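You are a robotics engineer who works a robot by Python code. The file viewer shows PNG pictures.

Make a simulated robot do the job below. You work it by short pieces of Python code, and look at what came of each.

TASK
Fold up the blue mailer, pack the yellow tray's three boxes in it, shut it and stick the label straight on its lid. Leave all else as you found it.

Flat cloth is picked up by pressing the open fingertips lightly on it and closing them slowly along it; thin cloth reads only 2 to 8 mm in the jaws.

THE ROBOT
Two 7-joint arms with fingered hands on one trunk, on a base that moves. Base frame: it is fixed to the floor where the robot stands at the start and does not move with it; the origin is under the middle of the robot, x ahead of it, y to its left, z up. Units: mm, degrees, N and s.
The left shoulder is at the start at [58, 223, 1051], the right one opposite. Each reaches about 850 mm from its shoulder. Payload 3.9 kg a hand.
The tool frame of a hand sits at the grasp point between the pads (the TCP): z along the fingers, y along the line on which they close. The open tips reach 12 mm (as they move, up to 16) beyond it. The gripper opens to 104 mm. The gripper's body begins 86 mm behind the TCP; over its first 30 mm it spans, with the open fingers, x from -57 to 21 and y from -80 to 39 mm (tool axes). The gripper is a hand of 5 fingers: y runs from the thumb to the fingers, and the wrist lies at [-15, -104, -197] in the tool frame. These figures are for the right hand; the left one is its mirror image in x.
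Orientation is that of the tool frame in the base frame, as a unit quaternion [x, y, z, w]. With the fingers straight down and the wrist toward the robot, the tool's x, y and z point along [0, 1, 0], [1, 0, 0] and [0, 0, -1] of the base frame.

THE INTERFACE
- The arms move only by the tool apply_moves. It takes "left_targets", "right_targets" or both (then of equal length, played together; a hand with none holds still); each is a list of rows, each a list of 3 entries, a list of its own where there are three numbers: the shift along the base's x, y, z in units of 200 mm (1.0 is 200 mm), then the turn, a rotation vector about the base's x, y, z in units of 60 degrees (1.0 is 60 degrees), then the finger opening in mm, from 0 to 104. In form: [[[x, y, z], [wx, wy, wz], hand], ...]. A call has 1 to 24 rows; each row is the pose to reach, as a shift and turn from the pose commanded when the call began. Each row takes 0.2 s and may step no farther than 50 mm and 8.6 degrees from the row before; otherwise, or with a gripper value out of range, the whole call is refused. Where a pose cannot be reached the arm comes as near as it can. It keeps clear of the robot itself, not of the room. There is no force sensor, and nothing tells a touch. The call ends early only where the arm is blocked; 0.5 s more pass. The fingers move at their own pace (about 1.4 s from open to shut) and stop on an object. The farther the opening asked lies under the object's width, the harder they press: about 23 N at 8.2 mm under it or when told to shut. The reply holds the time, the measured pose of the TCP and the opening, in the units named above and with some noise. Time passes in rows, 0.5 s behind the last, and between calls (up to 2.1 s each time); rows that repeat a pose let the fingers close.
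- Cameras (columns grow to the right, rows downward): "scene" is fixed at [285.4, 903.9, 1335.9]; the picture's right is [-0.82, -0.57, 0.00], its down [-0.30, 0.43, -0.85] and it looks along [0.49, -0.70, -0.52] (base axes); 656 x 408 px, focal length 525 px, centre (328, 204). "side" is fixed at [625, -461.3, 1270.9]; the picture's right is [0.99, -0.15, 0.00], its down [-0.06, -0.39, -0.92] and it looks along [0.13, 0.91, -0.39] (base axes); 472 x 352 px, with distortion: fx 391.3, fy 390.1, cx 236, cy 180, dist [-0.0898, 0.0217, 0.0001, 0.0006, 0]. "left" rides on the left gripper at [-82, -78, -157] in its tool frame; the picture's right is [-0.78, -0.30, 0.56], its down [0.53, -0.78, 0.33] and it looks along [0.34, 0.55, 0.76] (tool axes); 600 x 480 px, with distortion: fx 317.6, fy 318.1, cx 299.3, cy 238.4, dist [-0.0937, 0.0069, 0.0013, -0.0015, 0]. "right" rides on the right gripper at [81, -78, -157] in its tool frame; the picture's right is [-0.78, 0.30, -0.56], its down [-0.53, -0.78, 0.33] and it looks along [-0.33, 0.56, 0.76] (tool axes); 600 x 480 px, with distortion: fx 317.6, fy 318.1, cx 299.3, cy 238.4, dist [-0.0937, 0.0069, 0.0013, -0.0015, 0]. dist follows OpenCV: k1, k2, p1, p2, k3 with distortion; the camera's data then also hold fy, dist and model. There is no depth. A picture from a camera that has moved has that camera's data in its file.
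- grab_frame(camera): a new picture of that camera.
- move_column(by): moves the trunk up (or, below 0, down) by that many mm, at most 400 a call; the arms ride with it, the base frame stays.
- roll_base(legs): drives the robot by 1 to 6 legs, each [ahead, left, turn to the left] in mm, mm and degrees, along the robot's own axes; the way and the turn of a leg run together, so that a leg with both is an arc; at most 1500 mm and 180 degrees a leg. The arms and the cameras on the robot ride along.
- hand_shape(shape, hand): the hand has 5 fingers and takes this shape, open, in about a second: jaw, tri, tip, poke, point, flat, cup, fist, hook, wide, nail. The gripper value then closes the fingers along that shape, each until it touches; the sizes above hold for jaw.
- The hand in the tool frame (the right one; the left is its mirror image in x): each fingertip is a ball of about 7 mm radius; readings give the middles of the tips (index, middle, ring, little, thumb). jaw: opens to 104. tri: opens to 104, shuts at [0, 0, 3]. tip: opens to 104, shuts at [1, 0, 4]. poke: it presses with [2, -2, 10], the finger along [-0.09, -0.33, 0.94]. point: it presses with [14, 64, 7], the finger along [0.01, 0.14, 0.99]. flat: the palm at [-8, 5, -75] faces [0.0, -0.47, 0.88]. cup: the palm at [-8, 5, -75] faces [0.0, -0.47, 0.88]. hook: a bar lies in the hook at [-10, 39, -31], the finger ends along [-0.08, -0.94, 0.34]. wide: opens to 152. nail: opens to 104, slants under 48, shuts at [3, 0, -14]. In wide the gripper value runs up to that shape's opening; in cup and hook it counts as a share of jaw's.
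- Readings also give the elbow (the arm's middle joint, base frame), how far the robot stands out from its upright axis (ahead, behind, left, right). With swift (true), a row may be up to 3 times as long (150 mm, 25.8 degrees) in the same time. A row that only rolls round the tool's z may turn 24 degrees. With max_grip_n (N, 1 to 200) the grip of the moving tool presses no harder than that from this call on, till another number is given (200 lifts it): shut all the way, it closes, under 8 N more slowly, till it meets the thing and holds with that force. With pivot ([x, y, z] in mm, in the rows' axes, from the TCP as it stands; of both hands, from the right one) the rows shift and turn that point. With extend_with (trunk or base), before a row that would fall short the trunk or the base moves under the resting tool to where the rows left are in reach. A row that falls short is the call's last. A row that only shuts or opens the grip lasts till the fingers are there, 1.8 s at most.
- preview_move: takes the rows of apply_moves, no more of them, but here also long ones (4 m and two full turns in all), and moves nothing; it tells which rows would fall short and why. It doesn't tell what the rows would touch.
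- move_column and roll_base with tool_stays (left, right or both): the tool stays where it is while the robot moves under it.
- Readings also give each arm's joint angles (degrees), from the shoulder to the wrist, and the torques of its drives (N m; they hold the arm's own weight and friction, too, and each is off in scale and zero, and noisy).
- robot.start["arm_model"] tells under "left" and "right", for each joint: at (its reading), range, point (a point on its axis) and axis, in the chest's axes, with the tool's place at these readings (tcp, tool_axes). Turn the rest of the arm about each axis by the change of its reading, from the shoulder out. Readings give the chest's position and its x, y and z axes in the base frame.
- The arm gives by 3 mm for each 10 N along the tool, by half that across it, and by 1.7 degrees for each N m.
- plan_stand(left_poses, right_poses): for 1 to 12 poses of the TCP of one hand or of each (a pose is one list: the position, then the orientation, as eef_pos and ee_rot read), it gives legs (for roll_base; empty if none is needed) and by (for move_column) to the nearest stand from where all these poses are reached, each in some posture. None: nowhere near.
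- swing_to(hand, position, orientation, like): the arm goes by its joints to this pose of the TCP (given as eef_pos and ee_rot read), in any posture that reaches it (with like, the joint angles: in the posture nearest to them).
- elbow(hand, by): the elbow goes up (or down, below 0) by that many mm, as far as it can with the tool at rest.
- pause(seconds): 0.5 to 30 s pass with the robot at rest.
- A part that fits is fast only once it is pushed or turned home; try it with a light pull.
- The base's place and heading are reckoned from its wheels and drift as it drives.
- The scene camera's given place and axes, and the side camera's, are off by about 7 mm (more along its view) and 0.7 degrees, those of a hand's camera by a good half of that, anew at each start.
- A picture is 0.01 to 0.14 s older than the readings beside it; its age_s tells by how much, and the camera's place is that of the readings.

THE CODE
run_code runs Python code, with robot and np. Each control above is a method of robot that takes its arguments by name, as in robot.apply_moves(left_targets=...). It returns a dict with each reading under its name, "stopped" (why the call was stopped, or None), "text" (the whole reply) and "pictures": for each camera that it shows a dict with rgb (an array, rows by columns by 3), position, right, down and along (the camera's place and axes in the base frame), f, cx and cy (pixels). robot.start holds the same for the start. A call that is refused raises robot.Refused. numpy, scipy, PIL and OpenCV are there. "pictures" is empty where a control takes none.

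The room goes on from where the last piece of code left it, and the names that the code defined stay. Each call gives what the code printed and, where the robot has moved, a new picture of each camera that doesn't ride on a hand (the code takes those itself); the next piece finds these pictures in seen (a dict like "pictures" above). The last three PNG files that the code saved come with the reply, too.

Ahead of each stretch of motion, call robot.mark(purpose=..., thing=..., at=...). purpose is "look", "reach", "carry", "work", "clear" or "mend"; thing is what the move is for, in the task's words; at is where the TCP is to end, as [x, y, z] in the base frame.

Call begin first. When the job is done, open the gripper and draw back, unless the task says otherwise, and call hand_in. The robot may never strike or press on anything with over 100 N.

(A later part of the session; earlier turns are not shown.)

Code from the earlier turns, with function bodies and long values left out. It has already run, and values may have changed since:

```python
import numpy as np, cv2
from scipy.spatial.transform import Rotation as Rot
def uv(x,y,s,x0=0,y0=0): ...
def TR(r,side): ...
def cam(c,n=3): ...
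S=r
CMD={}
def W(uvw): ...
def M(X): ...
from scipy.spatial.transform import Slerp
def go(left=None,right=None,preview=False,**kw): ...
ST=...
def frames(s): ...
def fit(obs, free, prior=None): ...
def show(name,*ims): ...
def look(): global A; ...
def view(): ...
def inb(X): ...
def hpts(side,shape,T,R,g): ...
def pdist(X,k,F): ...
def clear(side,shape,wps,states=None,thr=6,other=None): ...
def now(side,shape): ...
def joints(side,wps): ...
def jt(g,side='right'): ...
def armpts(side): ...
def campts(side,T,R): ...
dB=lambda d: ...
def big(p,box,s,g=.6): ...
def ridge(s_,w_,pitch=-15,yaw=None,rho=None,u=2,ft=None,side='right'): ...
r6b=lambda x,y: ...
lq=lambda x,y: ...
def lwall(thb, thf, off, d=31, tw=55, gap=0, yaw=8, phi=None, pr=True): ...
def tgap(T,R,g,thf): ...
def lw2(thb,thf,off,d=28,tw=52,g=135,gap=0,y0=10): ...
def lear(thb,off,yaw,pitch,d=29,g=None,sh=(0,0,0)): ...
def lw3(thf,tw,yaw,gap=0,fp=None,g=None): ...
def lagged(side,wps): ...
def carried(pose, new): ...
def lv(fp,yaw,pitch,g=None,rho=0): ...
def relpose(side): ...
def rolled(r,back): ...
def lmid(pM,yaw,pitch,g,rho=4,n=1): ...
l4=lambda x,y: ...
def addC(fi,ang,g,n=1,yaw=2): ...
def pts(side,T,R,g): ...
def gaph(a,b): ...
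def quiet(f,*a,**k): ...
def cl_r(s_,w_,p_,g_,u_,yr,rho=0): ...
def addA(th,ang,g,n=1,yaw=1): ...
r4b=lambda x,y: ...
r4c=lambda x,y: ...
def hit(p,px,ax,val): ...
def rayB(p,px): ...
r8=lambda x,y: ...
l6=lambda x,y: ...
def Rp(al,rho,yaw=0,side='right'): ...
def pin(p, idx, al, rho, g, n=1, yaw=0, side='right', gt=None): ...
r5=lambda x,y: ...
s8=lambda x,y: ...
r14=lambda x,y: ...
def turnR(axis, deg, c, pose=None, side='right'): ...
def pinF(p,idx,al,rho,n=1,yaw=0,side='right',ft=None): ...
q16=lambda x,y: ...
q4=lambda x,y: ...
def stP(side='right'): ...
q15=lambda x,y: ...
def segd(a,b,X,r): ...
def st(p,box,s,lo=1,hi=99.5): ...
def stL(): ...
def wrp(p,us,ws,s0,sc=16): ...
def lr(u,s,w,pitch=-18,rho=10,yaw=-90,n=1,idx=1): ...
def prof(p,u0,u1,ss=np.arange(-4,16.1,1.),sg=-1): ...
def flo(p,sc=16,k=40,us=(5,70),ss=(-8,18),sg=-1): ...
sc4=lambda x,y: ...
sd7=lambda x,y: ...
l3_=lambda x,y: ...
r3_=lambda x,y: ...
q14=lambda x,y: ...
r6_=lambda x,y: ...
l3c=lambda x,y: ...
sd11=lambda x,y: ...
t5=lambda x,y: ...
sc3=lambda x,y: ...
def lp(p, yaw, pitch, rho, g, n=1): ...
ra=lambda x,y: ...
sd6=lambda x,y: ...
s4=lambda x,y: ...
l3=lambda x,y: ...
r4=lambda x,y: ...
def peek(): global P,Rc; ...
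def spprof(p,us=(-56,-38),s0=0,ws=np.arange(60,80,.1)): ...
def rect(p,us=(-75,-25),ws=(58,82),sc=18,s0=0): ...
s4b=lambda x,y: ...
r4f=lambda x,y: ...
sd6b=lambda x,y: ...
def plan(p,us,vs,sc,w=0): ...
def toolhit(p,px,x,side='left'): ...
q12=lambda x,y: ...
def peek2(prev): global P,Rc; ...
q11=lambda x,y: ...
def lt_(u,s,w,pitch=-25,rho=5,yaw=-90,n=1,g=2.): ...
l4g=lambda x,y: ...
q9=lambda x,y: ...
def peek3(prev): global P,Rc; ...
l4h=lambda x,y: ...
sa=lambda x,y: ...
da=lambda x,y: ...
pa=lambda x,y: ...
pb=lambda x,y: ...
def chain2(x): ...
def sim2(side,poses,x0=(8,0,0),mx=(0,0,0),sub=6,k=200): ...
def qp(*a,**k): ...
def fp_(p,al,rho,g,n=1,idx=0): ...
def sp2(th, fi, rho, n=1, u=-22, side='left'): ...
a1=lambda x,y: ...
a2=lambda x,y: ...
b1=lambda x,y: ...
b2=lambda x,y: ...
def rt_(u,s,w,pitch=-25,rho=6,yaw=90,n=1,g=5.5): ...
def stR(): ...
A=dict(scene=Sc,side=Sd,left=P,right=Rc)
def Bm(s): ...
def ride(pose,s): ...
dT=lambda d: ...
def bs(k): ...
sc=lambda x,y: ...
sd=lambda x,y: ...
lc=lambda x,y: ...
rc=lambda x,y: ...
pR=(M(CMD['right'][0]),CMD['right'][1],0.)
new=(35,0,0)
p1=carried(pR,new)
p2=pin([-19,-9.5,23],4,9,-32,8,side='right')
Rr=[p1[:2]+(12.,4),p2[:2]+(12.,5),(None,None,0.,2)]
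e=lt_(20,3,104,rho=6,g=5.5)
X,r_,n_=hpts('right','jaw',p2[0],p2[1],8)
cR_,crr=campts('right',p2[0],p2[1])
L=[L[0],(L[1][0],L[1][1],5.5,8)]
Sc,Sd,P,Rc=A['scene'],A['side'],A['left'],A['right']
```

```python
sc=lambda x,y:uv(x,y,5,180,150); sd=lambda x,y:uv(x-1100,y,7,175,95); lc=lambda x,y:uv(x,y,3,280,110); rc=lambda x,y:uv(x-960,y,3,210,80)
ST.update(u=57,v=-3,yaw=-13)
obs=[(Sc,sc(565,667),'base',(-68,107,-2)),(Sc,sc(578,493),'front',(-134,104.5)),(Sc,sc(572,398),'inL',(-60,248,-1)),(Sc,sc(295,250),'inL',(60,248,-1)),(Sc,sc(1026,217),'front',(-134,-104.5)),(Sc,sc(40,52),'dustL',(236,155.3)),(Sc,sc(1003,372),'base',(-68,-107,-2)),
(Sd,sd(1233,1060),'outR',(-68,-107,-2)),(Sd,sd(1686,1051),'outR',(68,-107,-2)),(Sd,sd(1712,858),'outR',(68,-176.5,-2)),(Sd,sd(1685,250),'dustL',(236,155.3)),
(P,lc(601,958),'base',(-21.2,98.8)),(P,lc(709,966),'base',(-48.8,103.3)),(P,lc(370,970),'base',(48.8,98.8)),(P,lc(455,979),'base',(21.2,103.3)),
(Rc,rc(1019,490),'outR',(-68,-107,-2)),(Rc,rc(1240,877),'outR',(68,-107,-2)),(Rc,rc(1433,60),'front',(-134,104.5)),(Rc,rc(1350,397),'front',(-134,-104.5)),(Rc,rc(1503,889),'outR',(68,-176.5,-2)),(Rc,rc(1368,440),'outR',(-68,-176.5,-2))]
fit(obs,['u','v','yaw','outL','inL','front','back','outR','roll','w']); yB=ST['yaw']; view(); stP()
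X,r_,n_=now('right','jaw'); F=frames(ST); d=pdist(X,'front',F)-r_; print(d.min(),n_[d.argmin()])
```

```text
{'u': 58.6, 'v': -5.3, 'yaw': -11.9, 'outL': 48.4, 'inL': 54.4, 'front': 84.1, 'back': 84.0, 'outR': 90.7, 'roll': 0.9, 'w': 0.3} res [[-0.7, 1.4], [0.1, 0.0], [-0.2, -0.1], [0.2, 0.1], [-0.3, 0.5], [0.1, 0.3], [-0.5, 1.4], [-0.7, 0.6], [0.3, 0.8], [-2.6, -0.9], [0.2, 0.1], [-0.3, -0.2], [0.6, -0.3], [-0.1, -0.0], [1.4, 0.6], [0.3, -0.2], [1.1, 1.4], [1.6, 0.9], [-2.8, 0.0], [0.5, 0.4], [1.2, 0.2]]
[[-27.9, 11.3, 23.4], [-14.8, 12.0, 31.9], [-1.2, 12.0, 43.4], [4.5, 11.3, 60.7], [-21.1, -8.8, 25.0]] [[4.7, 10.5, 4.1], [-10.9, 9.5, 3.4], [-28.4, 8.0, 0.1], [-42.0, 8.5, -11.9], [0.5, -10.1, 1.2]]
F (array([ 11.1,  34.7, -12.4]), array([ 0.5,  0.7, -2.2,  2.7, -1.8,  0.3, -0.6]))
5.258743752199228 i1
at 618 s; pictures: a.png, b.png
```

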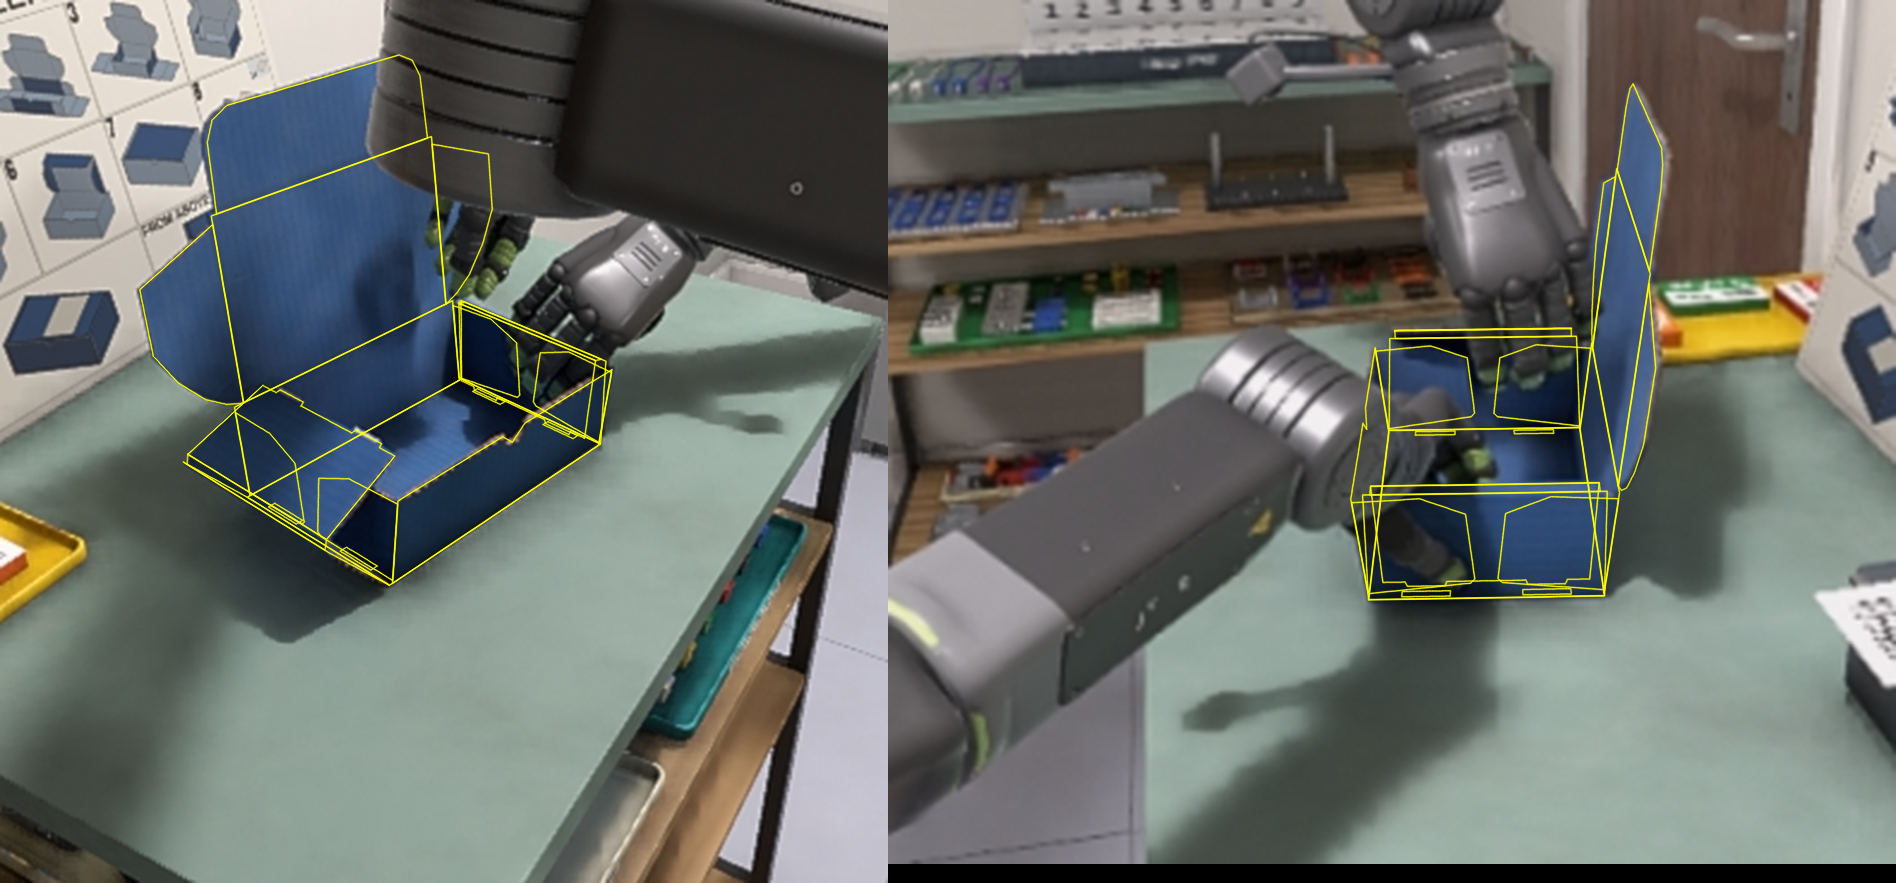

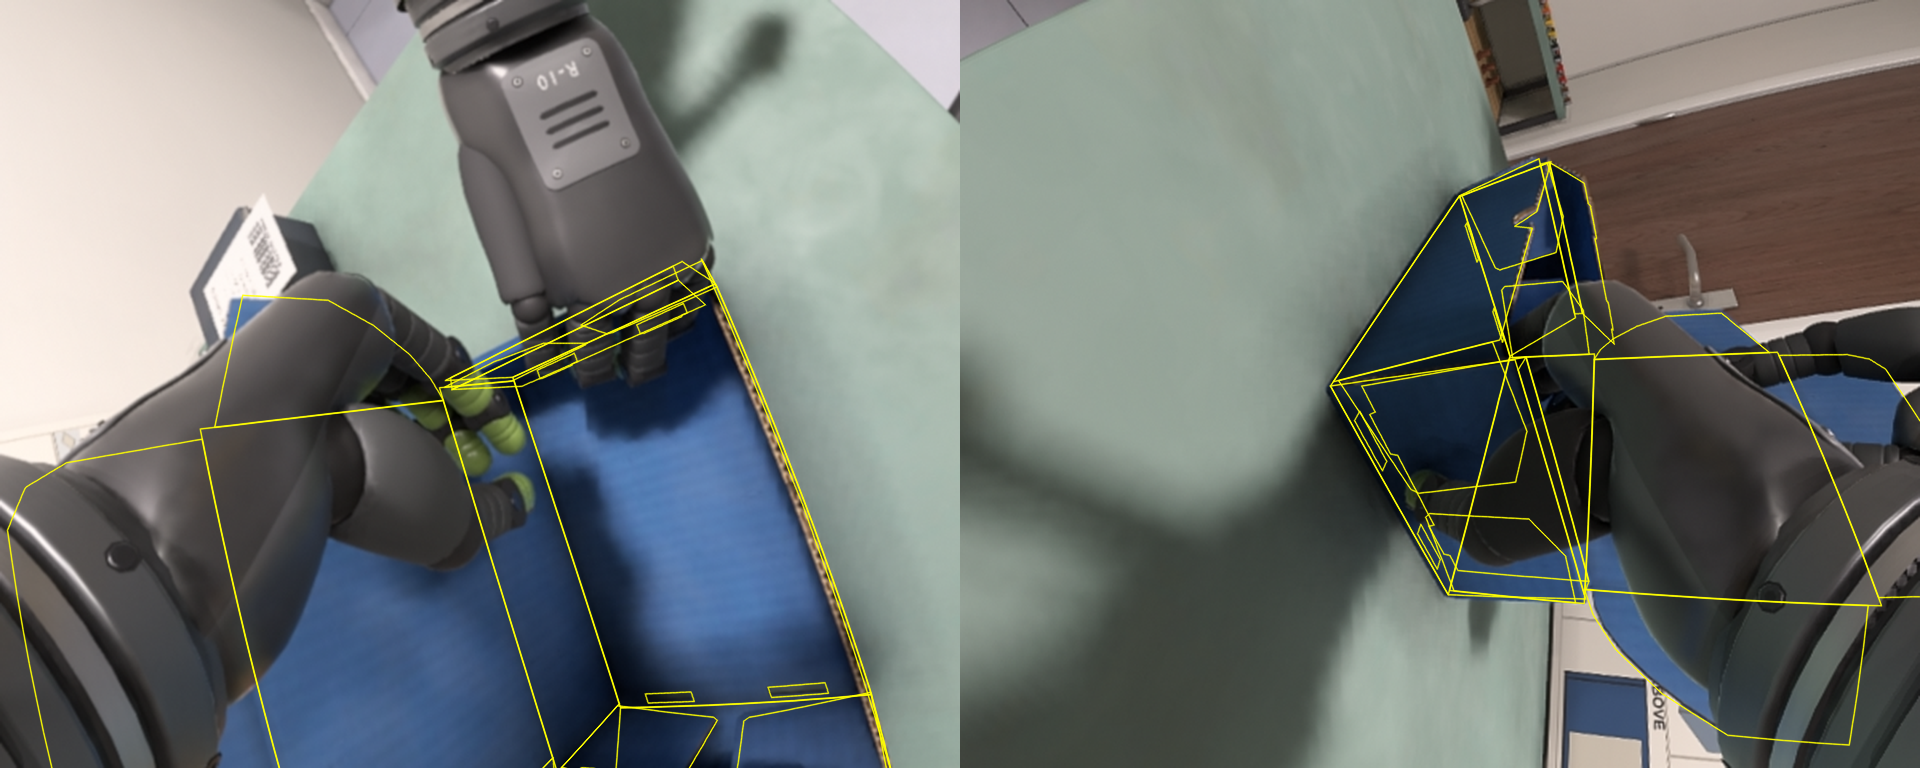

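```python
e=lt_(19,2.5,90,rho=6,g=5.5); e1=lt_(21,14,108,rho=6,g=5.5)
L=[e1[:3]+(3,),e[:3]+(3,)]
XR,rR=armpts('right'); cR_,crr=campts('right',M(TR(S,'right')[0]),TR(S,'right')[1]); XR=np.vstack([XR,cR_]); rR=np.r_[rR,crr]
clear('left','jaw',L,None,thr=12,other=(XR,rR)); go(left=L,preview=True)
```

```text
[[14.0, -15.4, 80.4], [30.9, -15.3, 82.1], [46.5, -17.8, 87.0], [60.4, -24.4, 99.0], [19.0, 2.5, 90.0]]
[[16.0, -3.9, 98.4], [32.9, -3.8, 100.1], [48.5, -6.3, 105.0], [62.4, -12.9, 117.0], [21.0, 14.0, 108.0]]
0 wp 0 {}
1 wp 0 {}
2 wp 0 {'dustR': (10.7, 'l2')}
3 wp 1 {'dustR': (10.7, 'l2')}
4 wp 1 {'dustR': (10.7, 'l2'), 'outR': (11.9, 'i2'), 'spR': (11.6, 'i2')}
5 wp 1 {'outR': (10.5, 'i2'), 'spR': (9.5, 't2'), 'dustR': (10.8, 'l2'), 'inR': (10.8, 't2')}
6 rows: every row is in reach
left fingertips at the last pose, as now bent (base frame): [[724.0, 199.0, 899.0], [741.0, 197.0, 901.0], [756.0, 192.0, 906.0], [769.0, 183.0, 919.0], [732.0, 217.0, 909.0]]
at 618 s; pictures: scene, side
```

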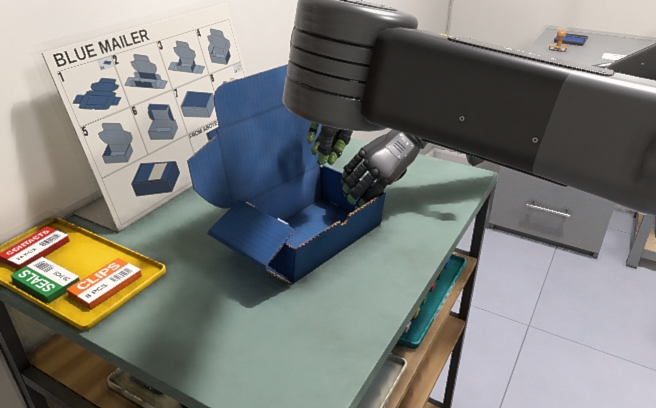

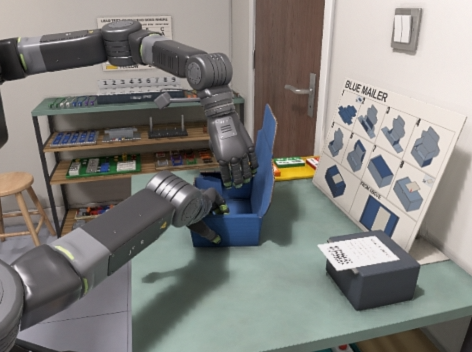

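```python
robot.mark(purpose='reach',thing='blue mailer right side wall (its top, with the left thumb)',at=[float(x) for x in W(e[0])])
go(left=L,max_grip_n=200); tqL=np.array(S['left_joint torques']); tq_f=np.array(S['right_joint torques']); stP(); stL()
def peek4():
    global P,Rc,Sc,Sd
    P=cam('left',10); Rc=cam('right',12); Sc=cam('scene',20); Sd=cam('side',10)
    show('a.png',big(P,(270,240,380,350),9,g=.45),st(Sc,(305,150,365,215),15))
    show('b.png',big(Rc,(320,190,380,280),11,g=.35),big(Rc,(350,330,410,400),14,g=.5))
peek4()
q9=lambda x,y:np.array(uv(x,y,9,270,240))
```

```text
left tcp [  53.76 -121.94   84.21] err [ 0.48  1.52 -1.6 ] 0.9deg g 7.1 q [ 90. -15. -96.  37.  99. -72. -52.] tq [20.17, -0.15, 4.62, -0.57, 0.31, 0.59, -0.14]
   tips [[47.2, -128.1, 75.2], [63.4, -132.3, 77.7], [78.2, -137.1, 82.1], [90.4, -147.6, 95.0], [56.2, -110.4, 85.1]]
right tcp [  14.05 -105.1    25.41] err [-0.4  -0.06 -0.92] 1.4deg g 9.4 q [ 44.  46. -55. 103.  76. -41. -61.] tq [11.32, 5.21, 5.41, 4.61, 0.32, 0.94, 0.22]
   tips [[10.6, -93.9, 20.8], [24.9, -95.9, 29.7], [37.1, -99.5, 40.7], [44.7, -102.0, 58.6], [14.5, -114.9, 22.5]]
  >> left joints allow a turn about the tool's z of: [10.0, -100.0]
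[[-28.7, 10.8, 23.1], [-14.2, 11.9, 32.0], [-1.6, 11.1, 43.0], [6.3, 10.5, 60.9], [-20.6, -8.9, 25.1]] [[6.1, 10.4, 3.7], [-10.9, 9.5, 3.4], [-27.2, 7.5, 0.0], [-43.1, 7.8, -11.5], [0.5, -10.1, 1.2]]
F (array([0., 0., 0.]), array([0., 0., 0., 0., 0., 0., 0.]))
L [[14.2, -14.3, 77.9], [30.9, -15.0, 80.4], [46.4, -16.6, 84.8], [60.5, -24.1, 97.9], [19.4, 5.1, 87.5]] [[-6.0, 10.3, 4.6], [10.9, 10.5, 3.7], [26.8, 10.7, 0.6], [42.2, 12.9, -12.9], [0.0, -11.1, 4.1]]
FL (array([0., 0., 0.]), array([0., 0., 0., 0., 0., 0., 0.]))
at 620 s; pictures: scene, side, a.png, b.png
```

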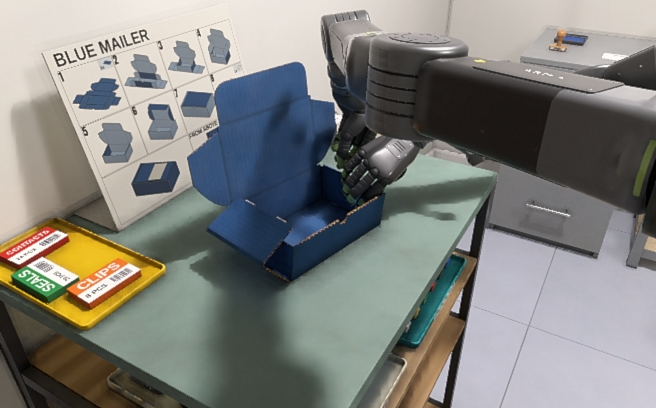

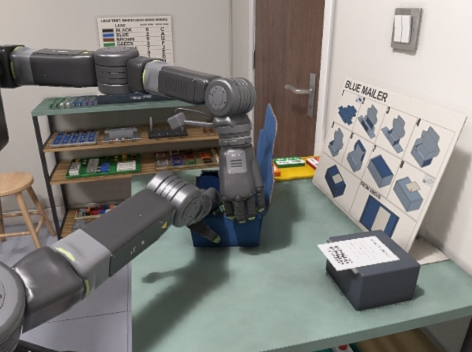

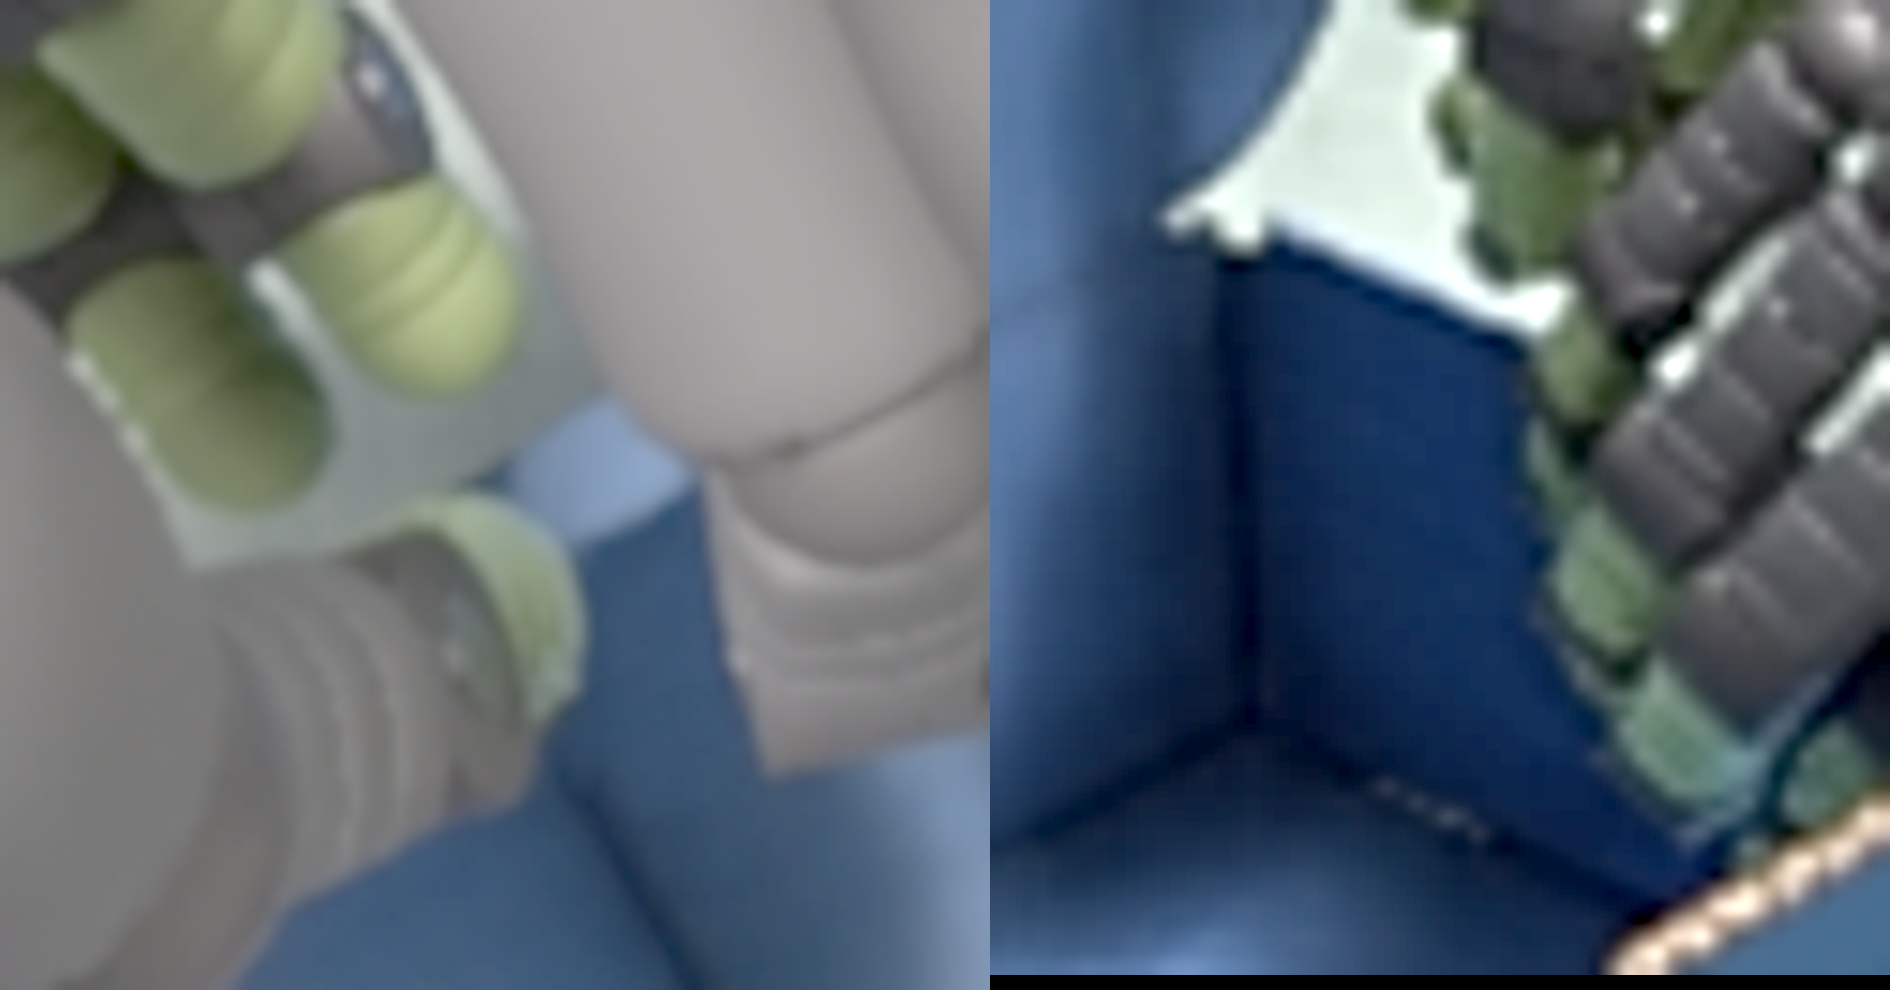

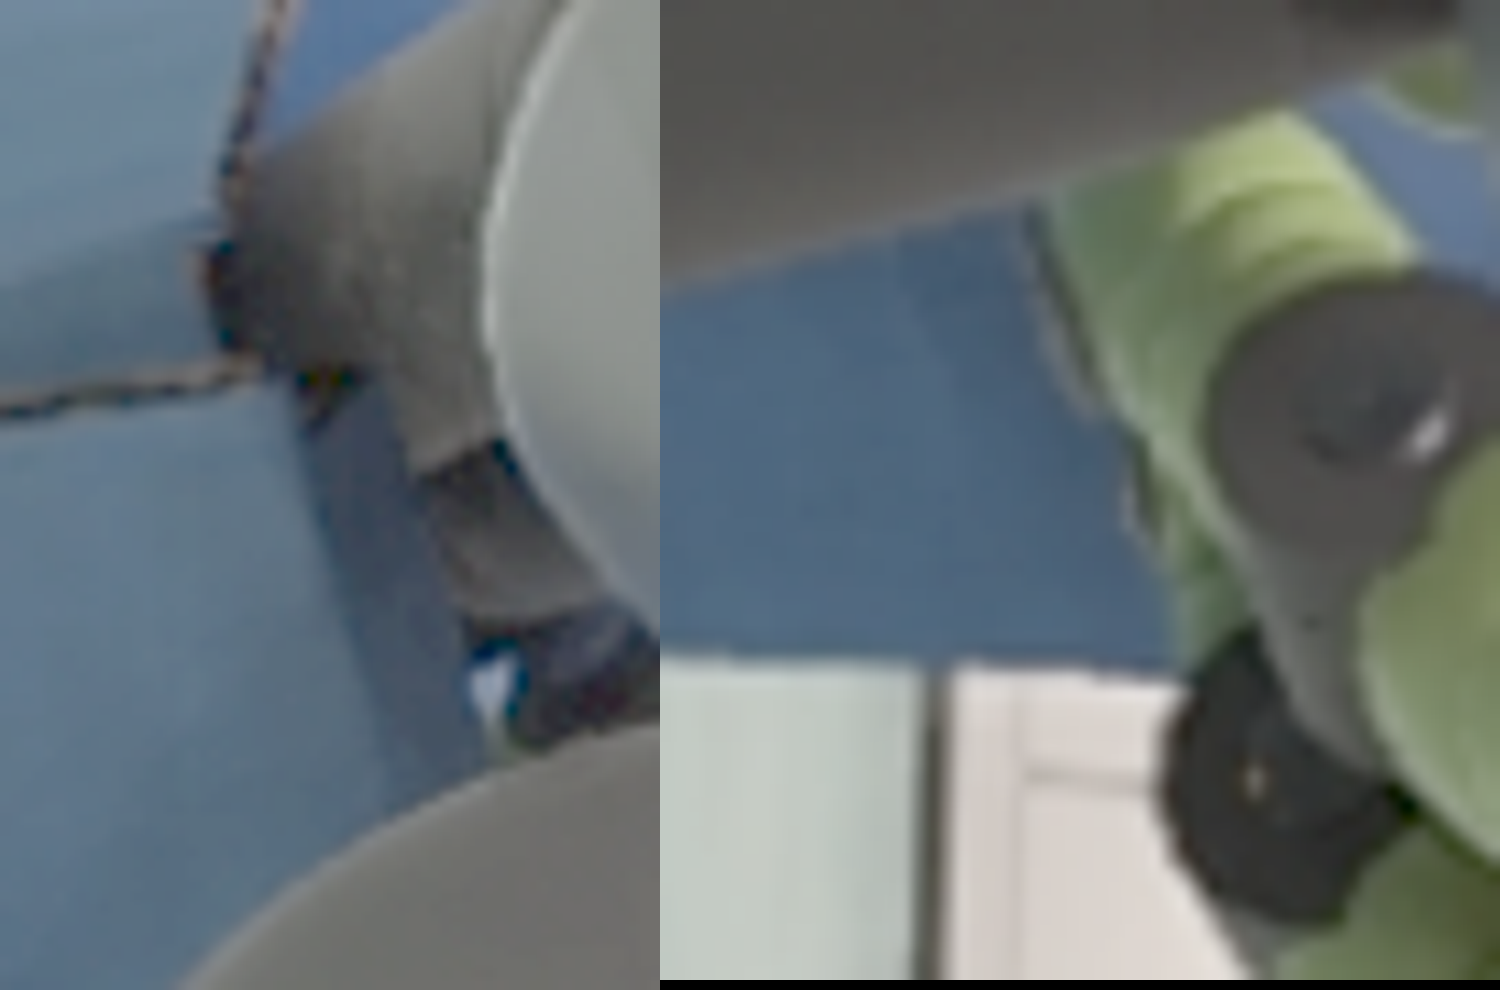

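```python
for nm,px,w_ in (('inner',(690,478),72.5),('inner',(590,548),72.5),('outer',(605,393),68.5),('outer',(480,472),68.5)):
    X=hit(P,q9(*px),2,w_); print(nm,round(X[0],1),round(107+X[1],1))
print(inb(M(P['position'])))
r11=lambda x,y:np.array(uv(x,y,11,320,190))
for nm,px,s_ in (('outer top',(272,400),-1.25),('outer top',(385,790),-1.25),('spine top',(375,385),4.5),('spine top',(480,750),4.5),('sp low',(310,425),1)):
    X=hit(Rc,r11(*px),1,-107+s_); print(nm,round(X[0],1),round(X[2]+1,1))
print(inb(M(Rc['position'])))
Sc=cam('scene',60)
show('a.png',st(Sc,(322,188,352,213),36))
```

```text
inner 8.4 3.6
inner 17.7 4.2
outer 12.4 -4.5
outer 24.1 -4.4
[[ -71.42 -104.9   255.2 ]]
outer top -68.2 69.4
outer top -44.9 69.0
spine top -64.4 72.5
spine top -42.0 72.5
sp low -65.0 70.0
[[-152.54 -235.23  108.82]]
at 620 s; pictures: a.png
```

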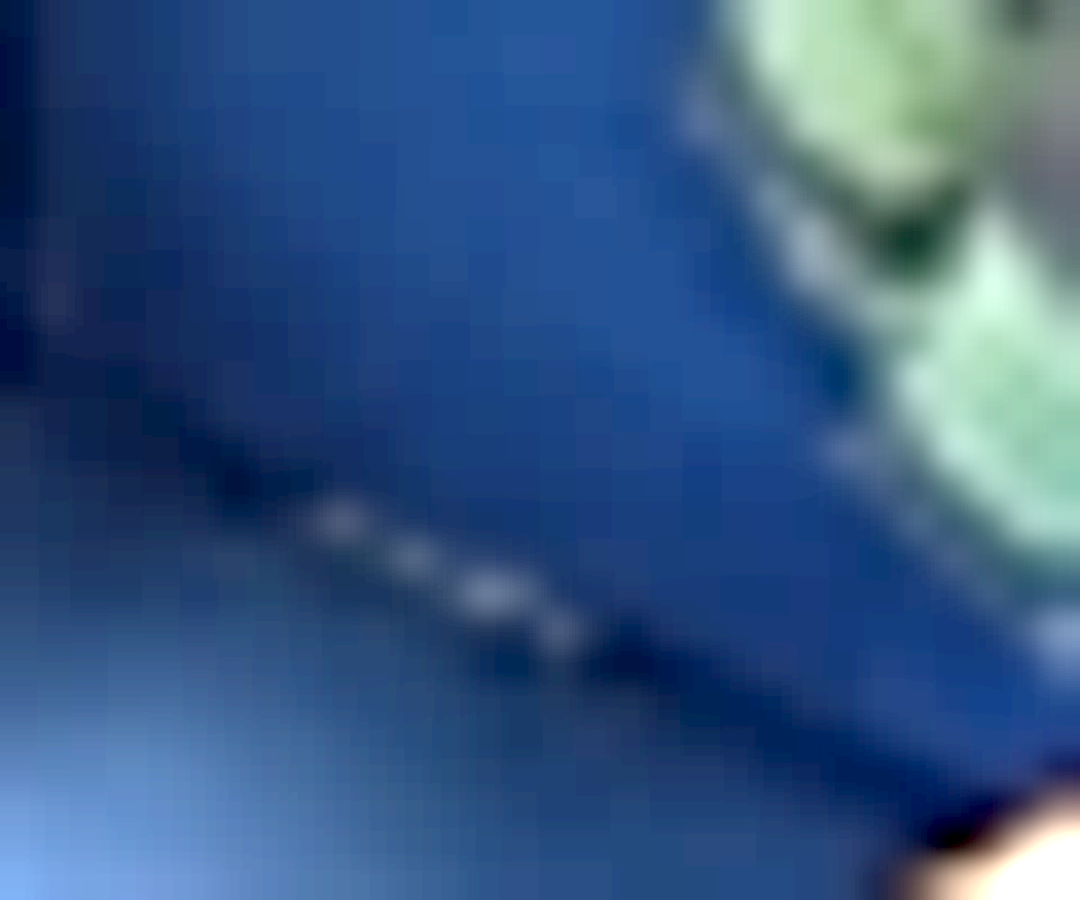

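```python
R0_=Rc
T=M(CMD['left'][0])
go(right=[(None,None,0.,1)],max_grip_n=4)
L=[(T+dB([0,-2.3,-4]),None,None,2),(T+dB([.5,-2,-24]),None,None,5)]
robot.mark(purpose='work',thing='blue mailer right side wall: press its top down',at=[float(x) for x in W(L[-1][0])])
go(left=L); stP(); stL(); peek4()
```

```text
left tcp [  53.86 -121.95   84.51] err [ 0.58  1.51 -1.3 ] 0.9deg g 7.1 q [ 90. -15. -96.  37.  99. -72. -52.] tq [20.47, -0.32, 4.59, -0.65, 0.3, 0.48, -0.21]
   tips [[47.3, -128.2, 75.5], [63.5, -132.3, 78.0], [78.3, -137.1, 82.4], [90.5, -147.6, 95.3], [56.3, -110.4, 85.4]]
right tcp [  13.86 -104.88   25.61] err [-0.59  0.15 -0.72] 1.4deg g 9.4 q [ 44.  46. -55. 104.  76. -41. -61.] tq [11.92, 5.59, 5.66, 4.9, 0.22, 0.74, 0.21]
   tips [[10.4, -93.7, 21.0], [24.4, -94.5, 31.5], [36.9, -99.3, 40.9], [43.5, -101.8, 59.1], [15.1, -115.1, 22.0]]
  >> right joints allow a turn about the tool's z of: [90.0, -50.0]
left tcp [  51.05 -130.14   73.51] err [-2.31 -4.62 11.7 ] 0.9deg g 4.7 q [ 88. -17. -96.  34.  98. -72. -53.] tq [8.21, 1.94, -0.79, -1.58, -0.5, 0.38, -0.26]
   tips [[44.5, -136.3, 64.4], [60.7, -140.5, 67.0], [75.5, -145.3, 71.5], [87.6, -155.8, 84.5], [55.5, -114.6, 76.1]]
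right tcp [  13.27 -104.83   25.31] err [-1.18  0.21 -1.02] 1.3deg g 9.4 q [ 44.  46. -55. 103.  76. -41. -62.] tq [11.91, 6.28, 5.54, 5.05, 0.33, 0.38, 0.23]
   tips [[9.8, -93.6, 20.7], [24.6, -94.3, 29.8], [36.8, -99.1, 41.2], [43.5, -100.9, 58.8], [15.5, -115.5, 22.4]]
  >> left joints allow a turn about the tool's z of: [0.0, -80.0]
[[-29.5, 10.9, 23.0], [-14.9, 13.4, 32.0], [-2.0, 11.4, 43.5], [5.0, 11.3, 61.1], [-19.5, -9.3, 25.1]] [[6.1, 10.4, 3.7], [-11.3, 10.9, 3.7], [-27.9, 7.7, -0.3], [-42.9, 8.6, -11.8], [-1.1, -11.0, 2.0]]
F (array([ 3.6,  3.2, -2.5]), array([ 0.5, -0.2, -0.2, -0. , -0.1, -0.2, -0. ]))
L [[13.3, -23.0, 67.3], [30.0, -23.7, 69.9], [45.4, -25.3, 74.4], [59.4, -32.9, 87.5], [19.5, 0.7, 78.6]] [[-6.0, 10.3, 4.6], [10.9, 10.5, 3.7], [26.8, 10.7, 0.6], [42.2, 12.9, -12.9], [1.2, -15.7, 4.5]]
FL (array([-3.9,  1.6, 25.1]), array([-0.3,  0.8,  0.2, -0.4,  0.6,  0.1, -0.1]))
at 622 s; pictures: scene, side, a.png, b.png
```

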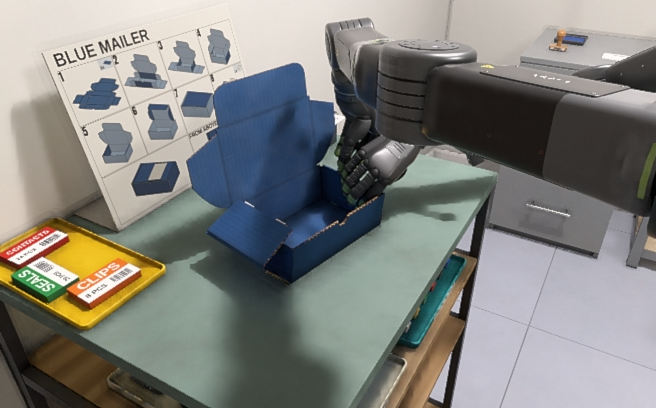

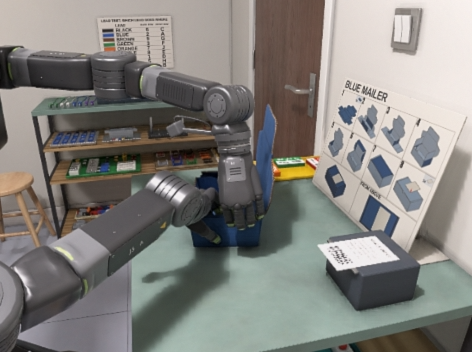

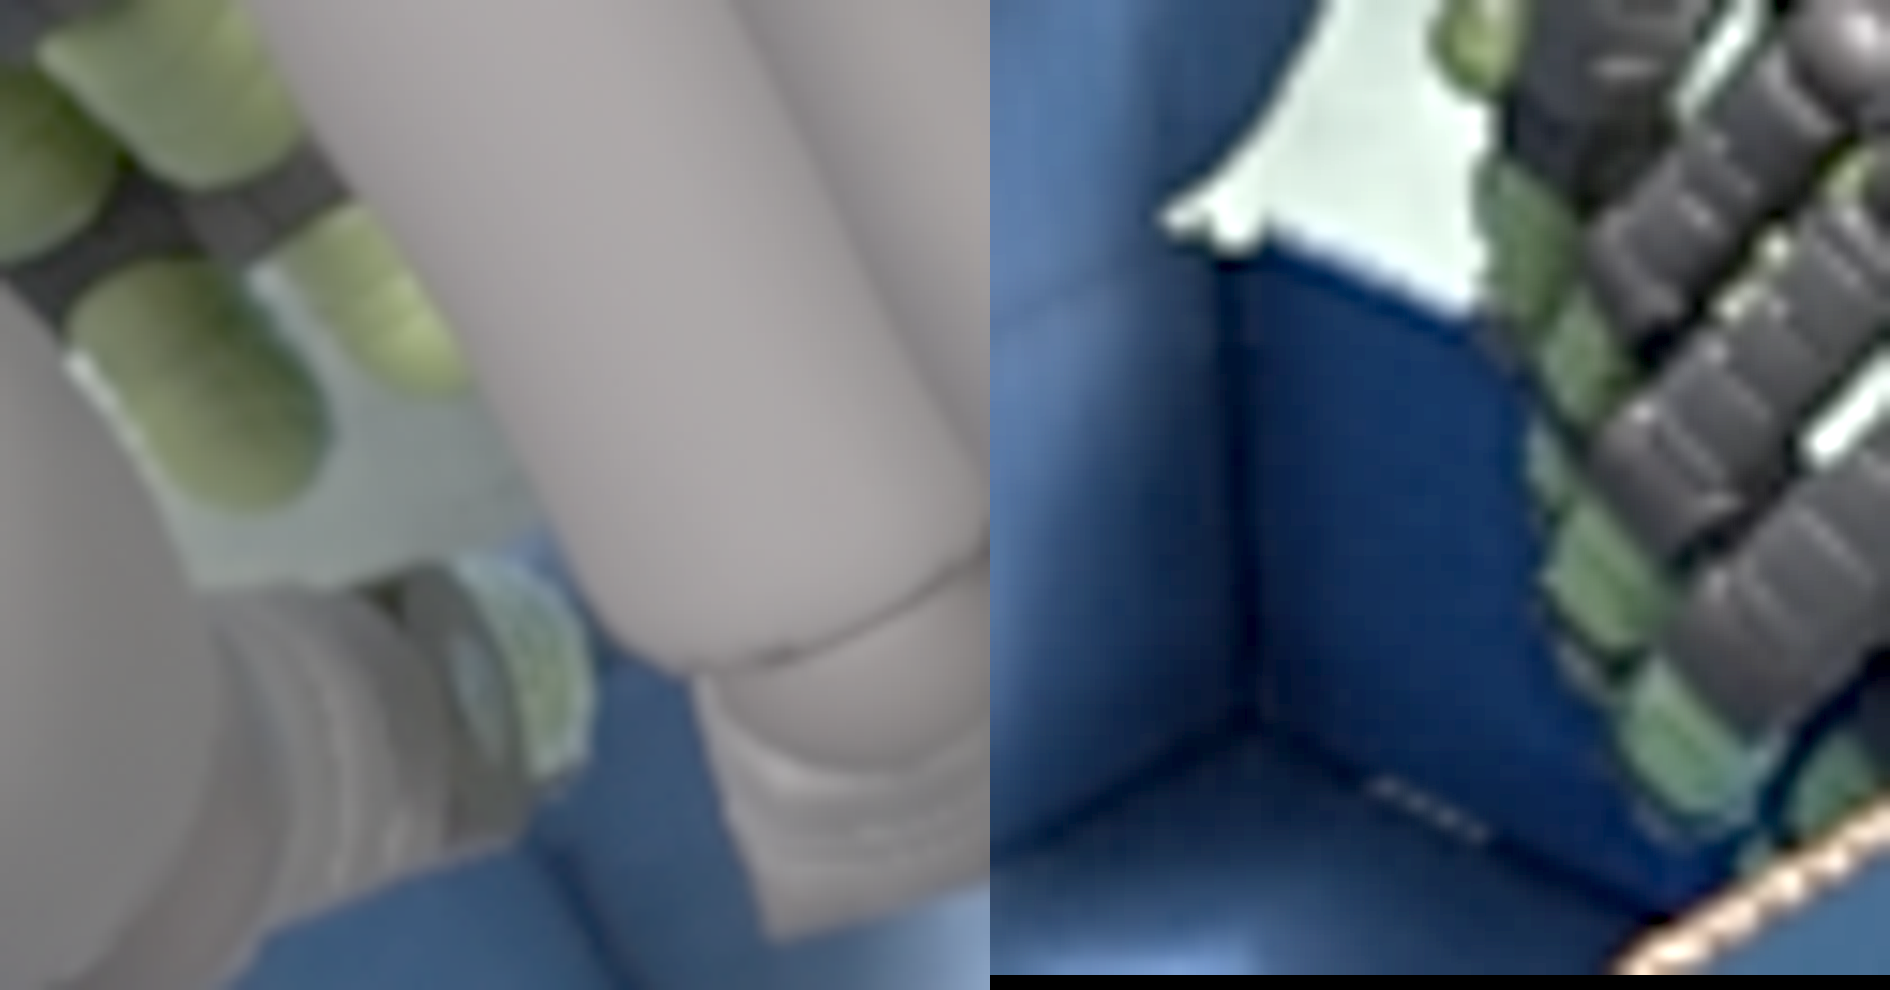

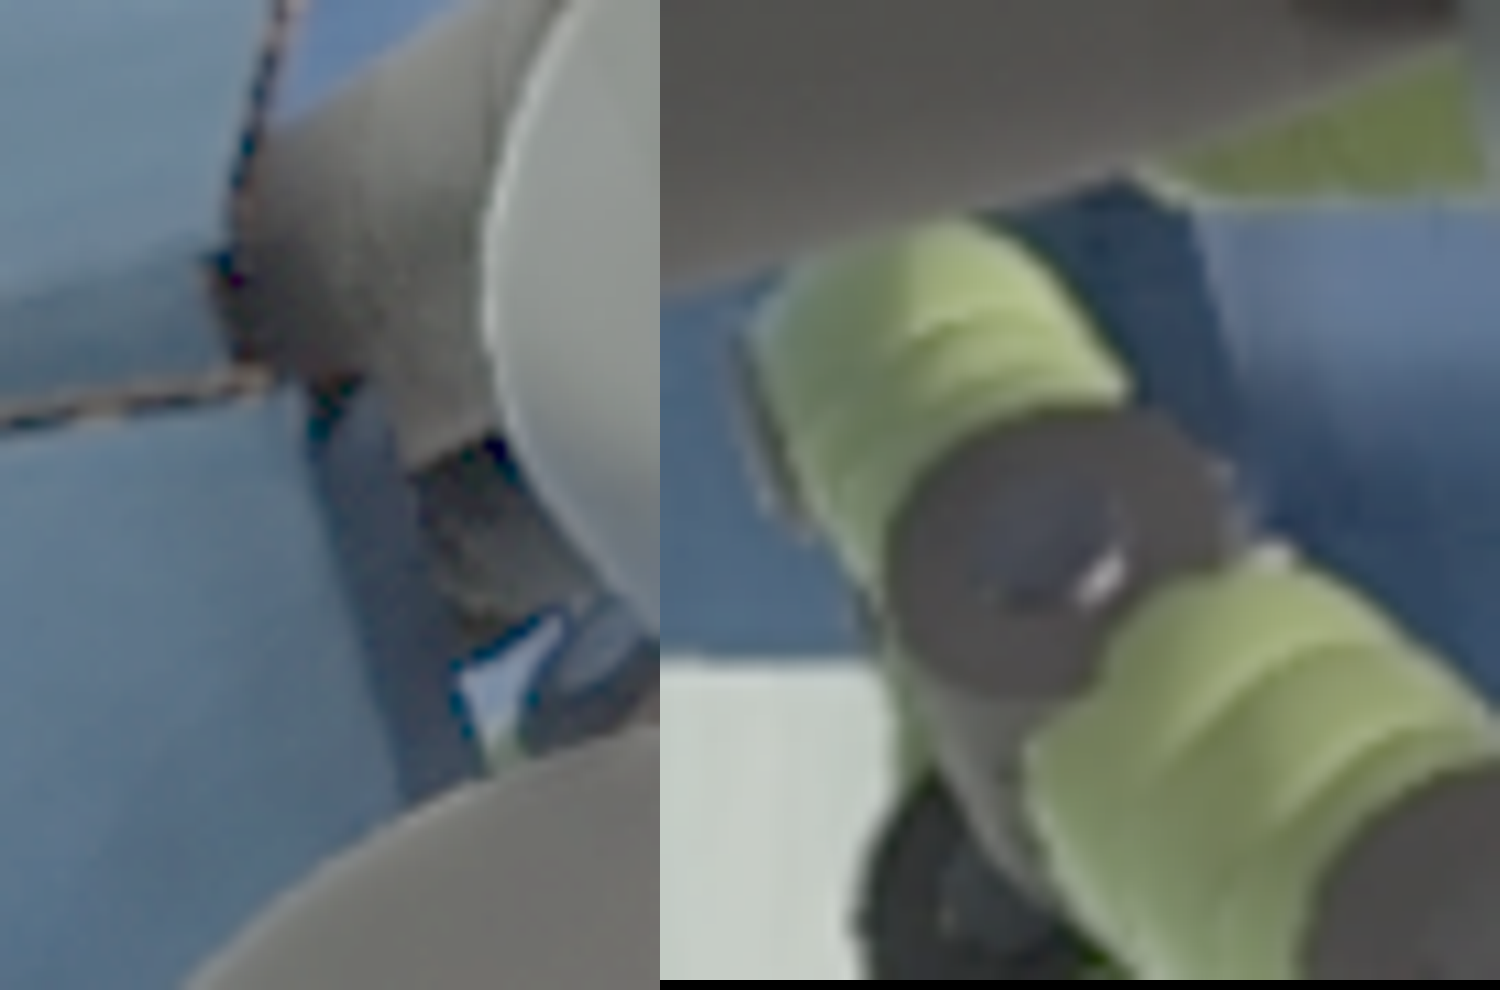

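```python
R1_=Rc
T=M(CMD['left'][0])
L=[(T+dB([1,6,-9]),None,None,4)]
go(left=L); stP(); stL(); peek4()
```

```text
left tcp [  52.79 -125.07   72.11] err [-2.78 -5.22 19.3 ] 1.2deg g 6.3 q [ 88. -17. -96.  35.  97. -71. -53.] tq [-2.55, 2.92, -4.56, -2.07, -0.64, 0.32, -0.35]
   tips [[46.3, -131.2, 62.9], [62.5, -135.4, 65.7], [77.2, -140.3, 70.3], [89.1, -150.9, 83.4], [56.3, -114.3, 74.3]]
right tcp [  13.41 -105.45   26.41] err [-1.04 -0.41  0.08] 1.3deg g 9.4 q [ 44.  46. -55. 103.  76. -41. -62.] tq [12.23, 6.03, 5.16, 5.28, 0.71, 0.45, 0.14]
   tips [[9.6, -92.6, 21.8], [24.8, -94.6, 30.5], [36.9, -99.7, 42.3], [43.7, -101.5, 59.9], [15.6, -116.1, 23.5]]
  >> left joints allow a turn about the tool's z of: [0.0, -80.0]
[[-30.0, 11.8, 24.1], [-14.6, 13.2, 32.7], [-1.7, 10.8, 44.6], [5.3, 10.8, 62.2], [-19.2, -9.9, 26.2]] [[6.5, 12.0, 3.7], [-11.1, 11.1, 4.1], [-27.9, 7.7, -0.3], [-42.9, 8.6, -11.8], [-1.1, -11.0, 2.0]]
F (array([ 4.3,  2.7, -3. ]), array([ 0.8, -0. , -0.5, -0.2,  0.1, -0.2, -0.1]))
L [[14.0, -17.7, 65.7], [30.7, -18.4, 68.5], [46.1, -20.1, 73.1], [59.9, -27.8, 86.3], [20.2, 1.1, 76.8]] [[-6.0, 10.3, 4.6], [10.9, 10.5, 3.7], [26.8, 10.7, 0.6], [42.2, 12.9, -12.9], [1.3, -11.1, 2.9]]
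FL (array([-6.5,  4.4, 46.3]), array([-0.7,  1.7,  0.8, -0.9,  1.1,  0.3, -0.1]))
at 624 s; pictures: scene, side, a.png, b.png
```

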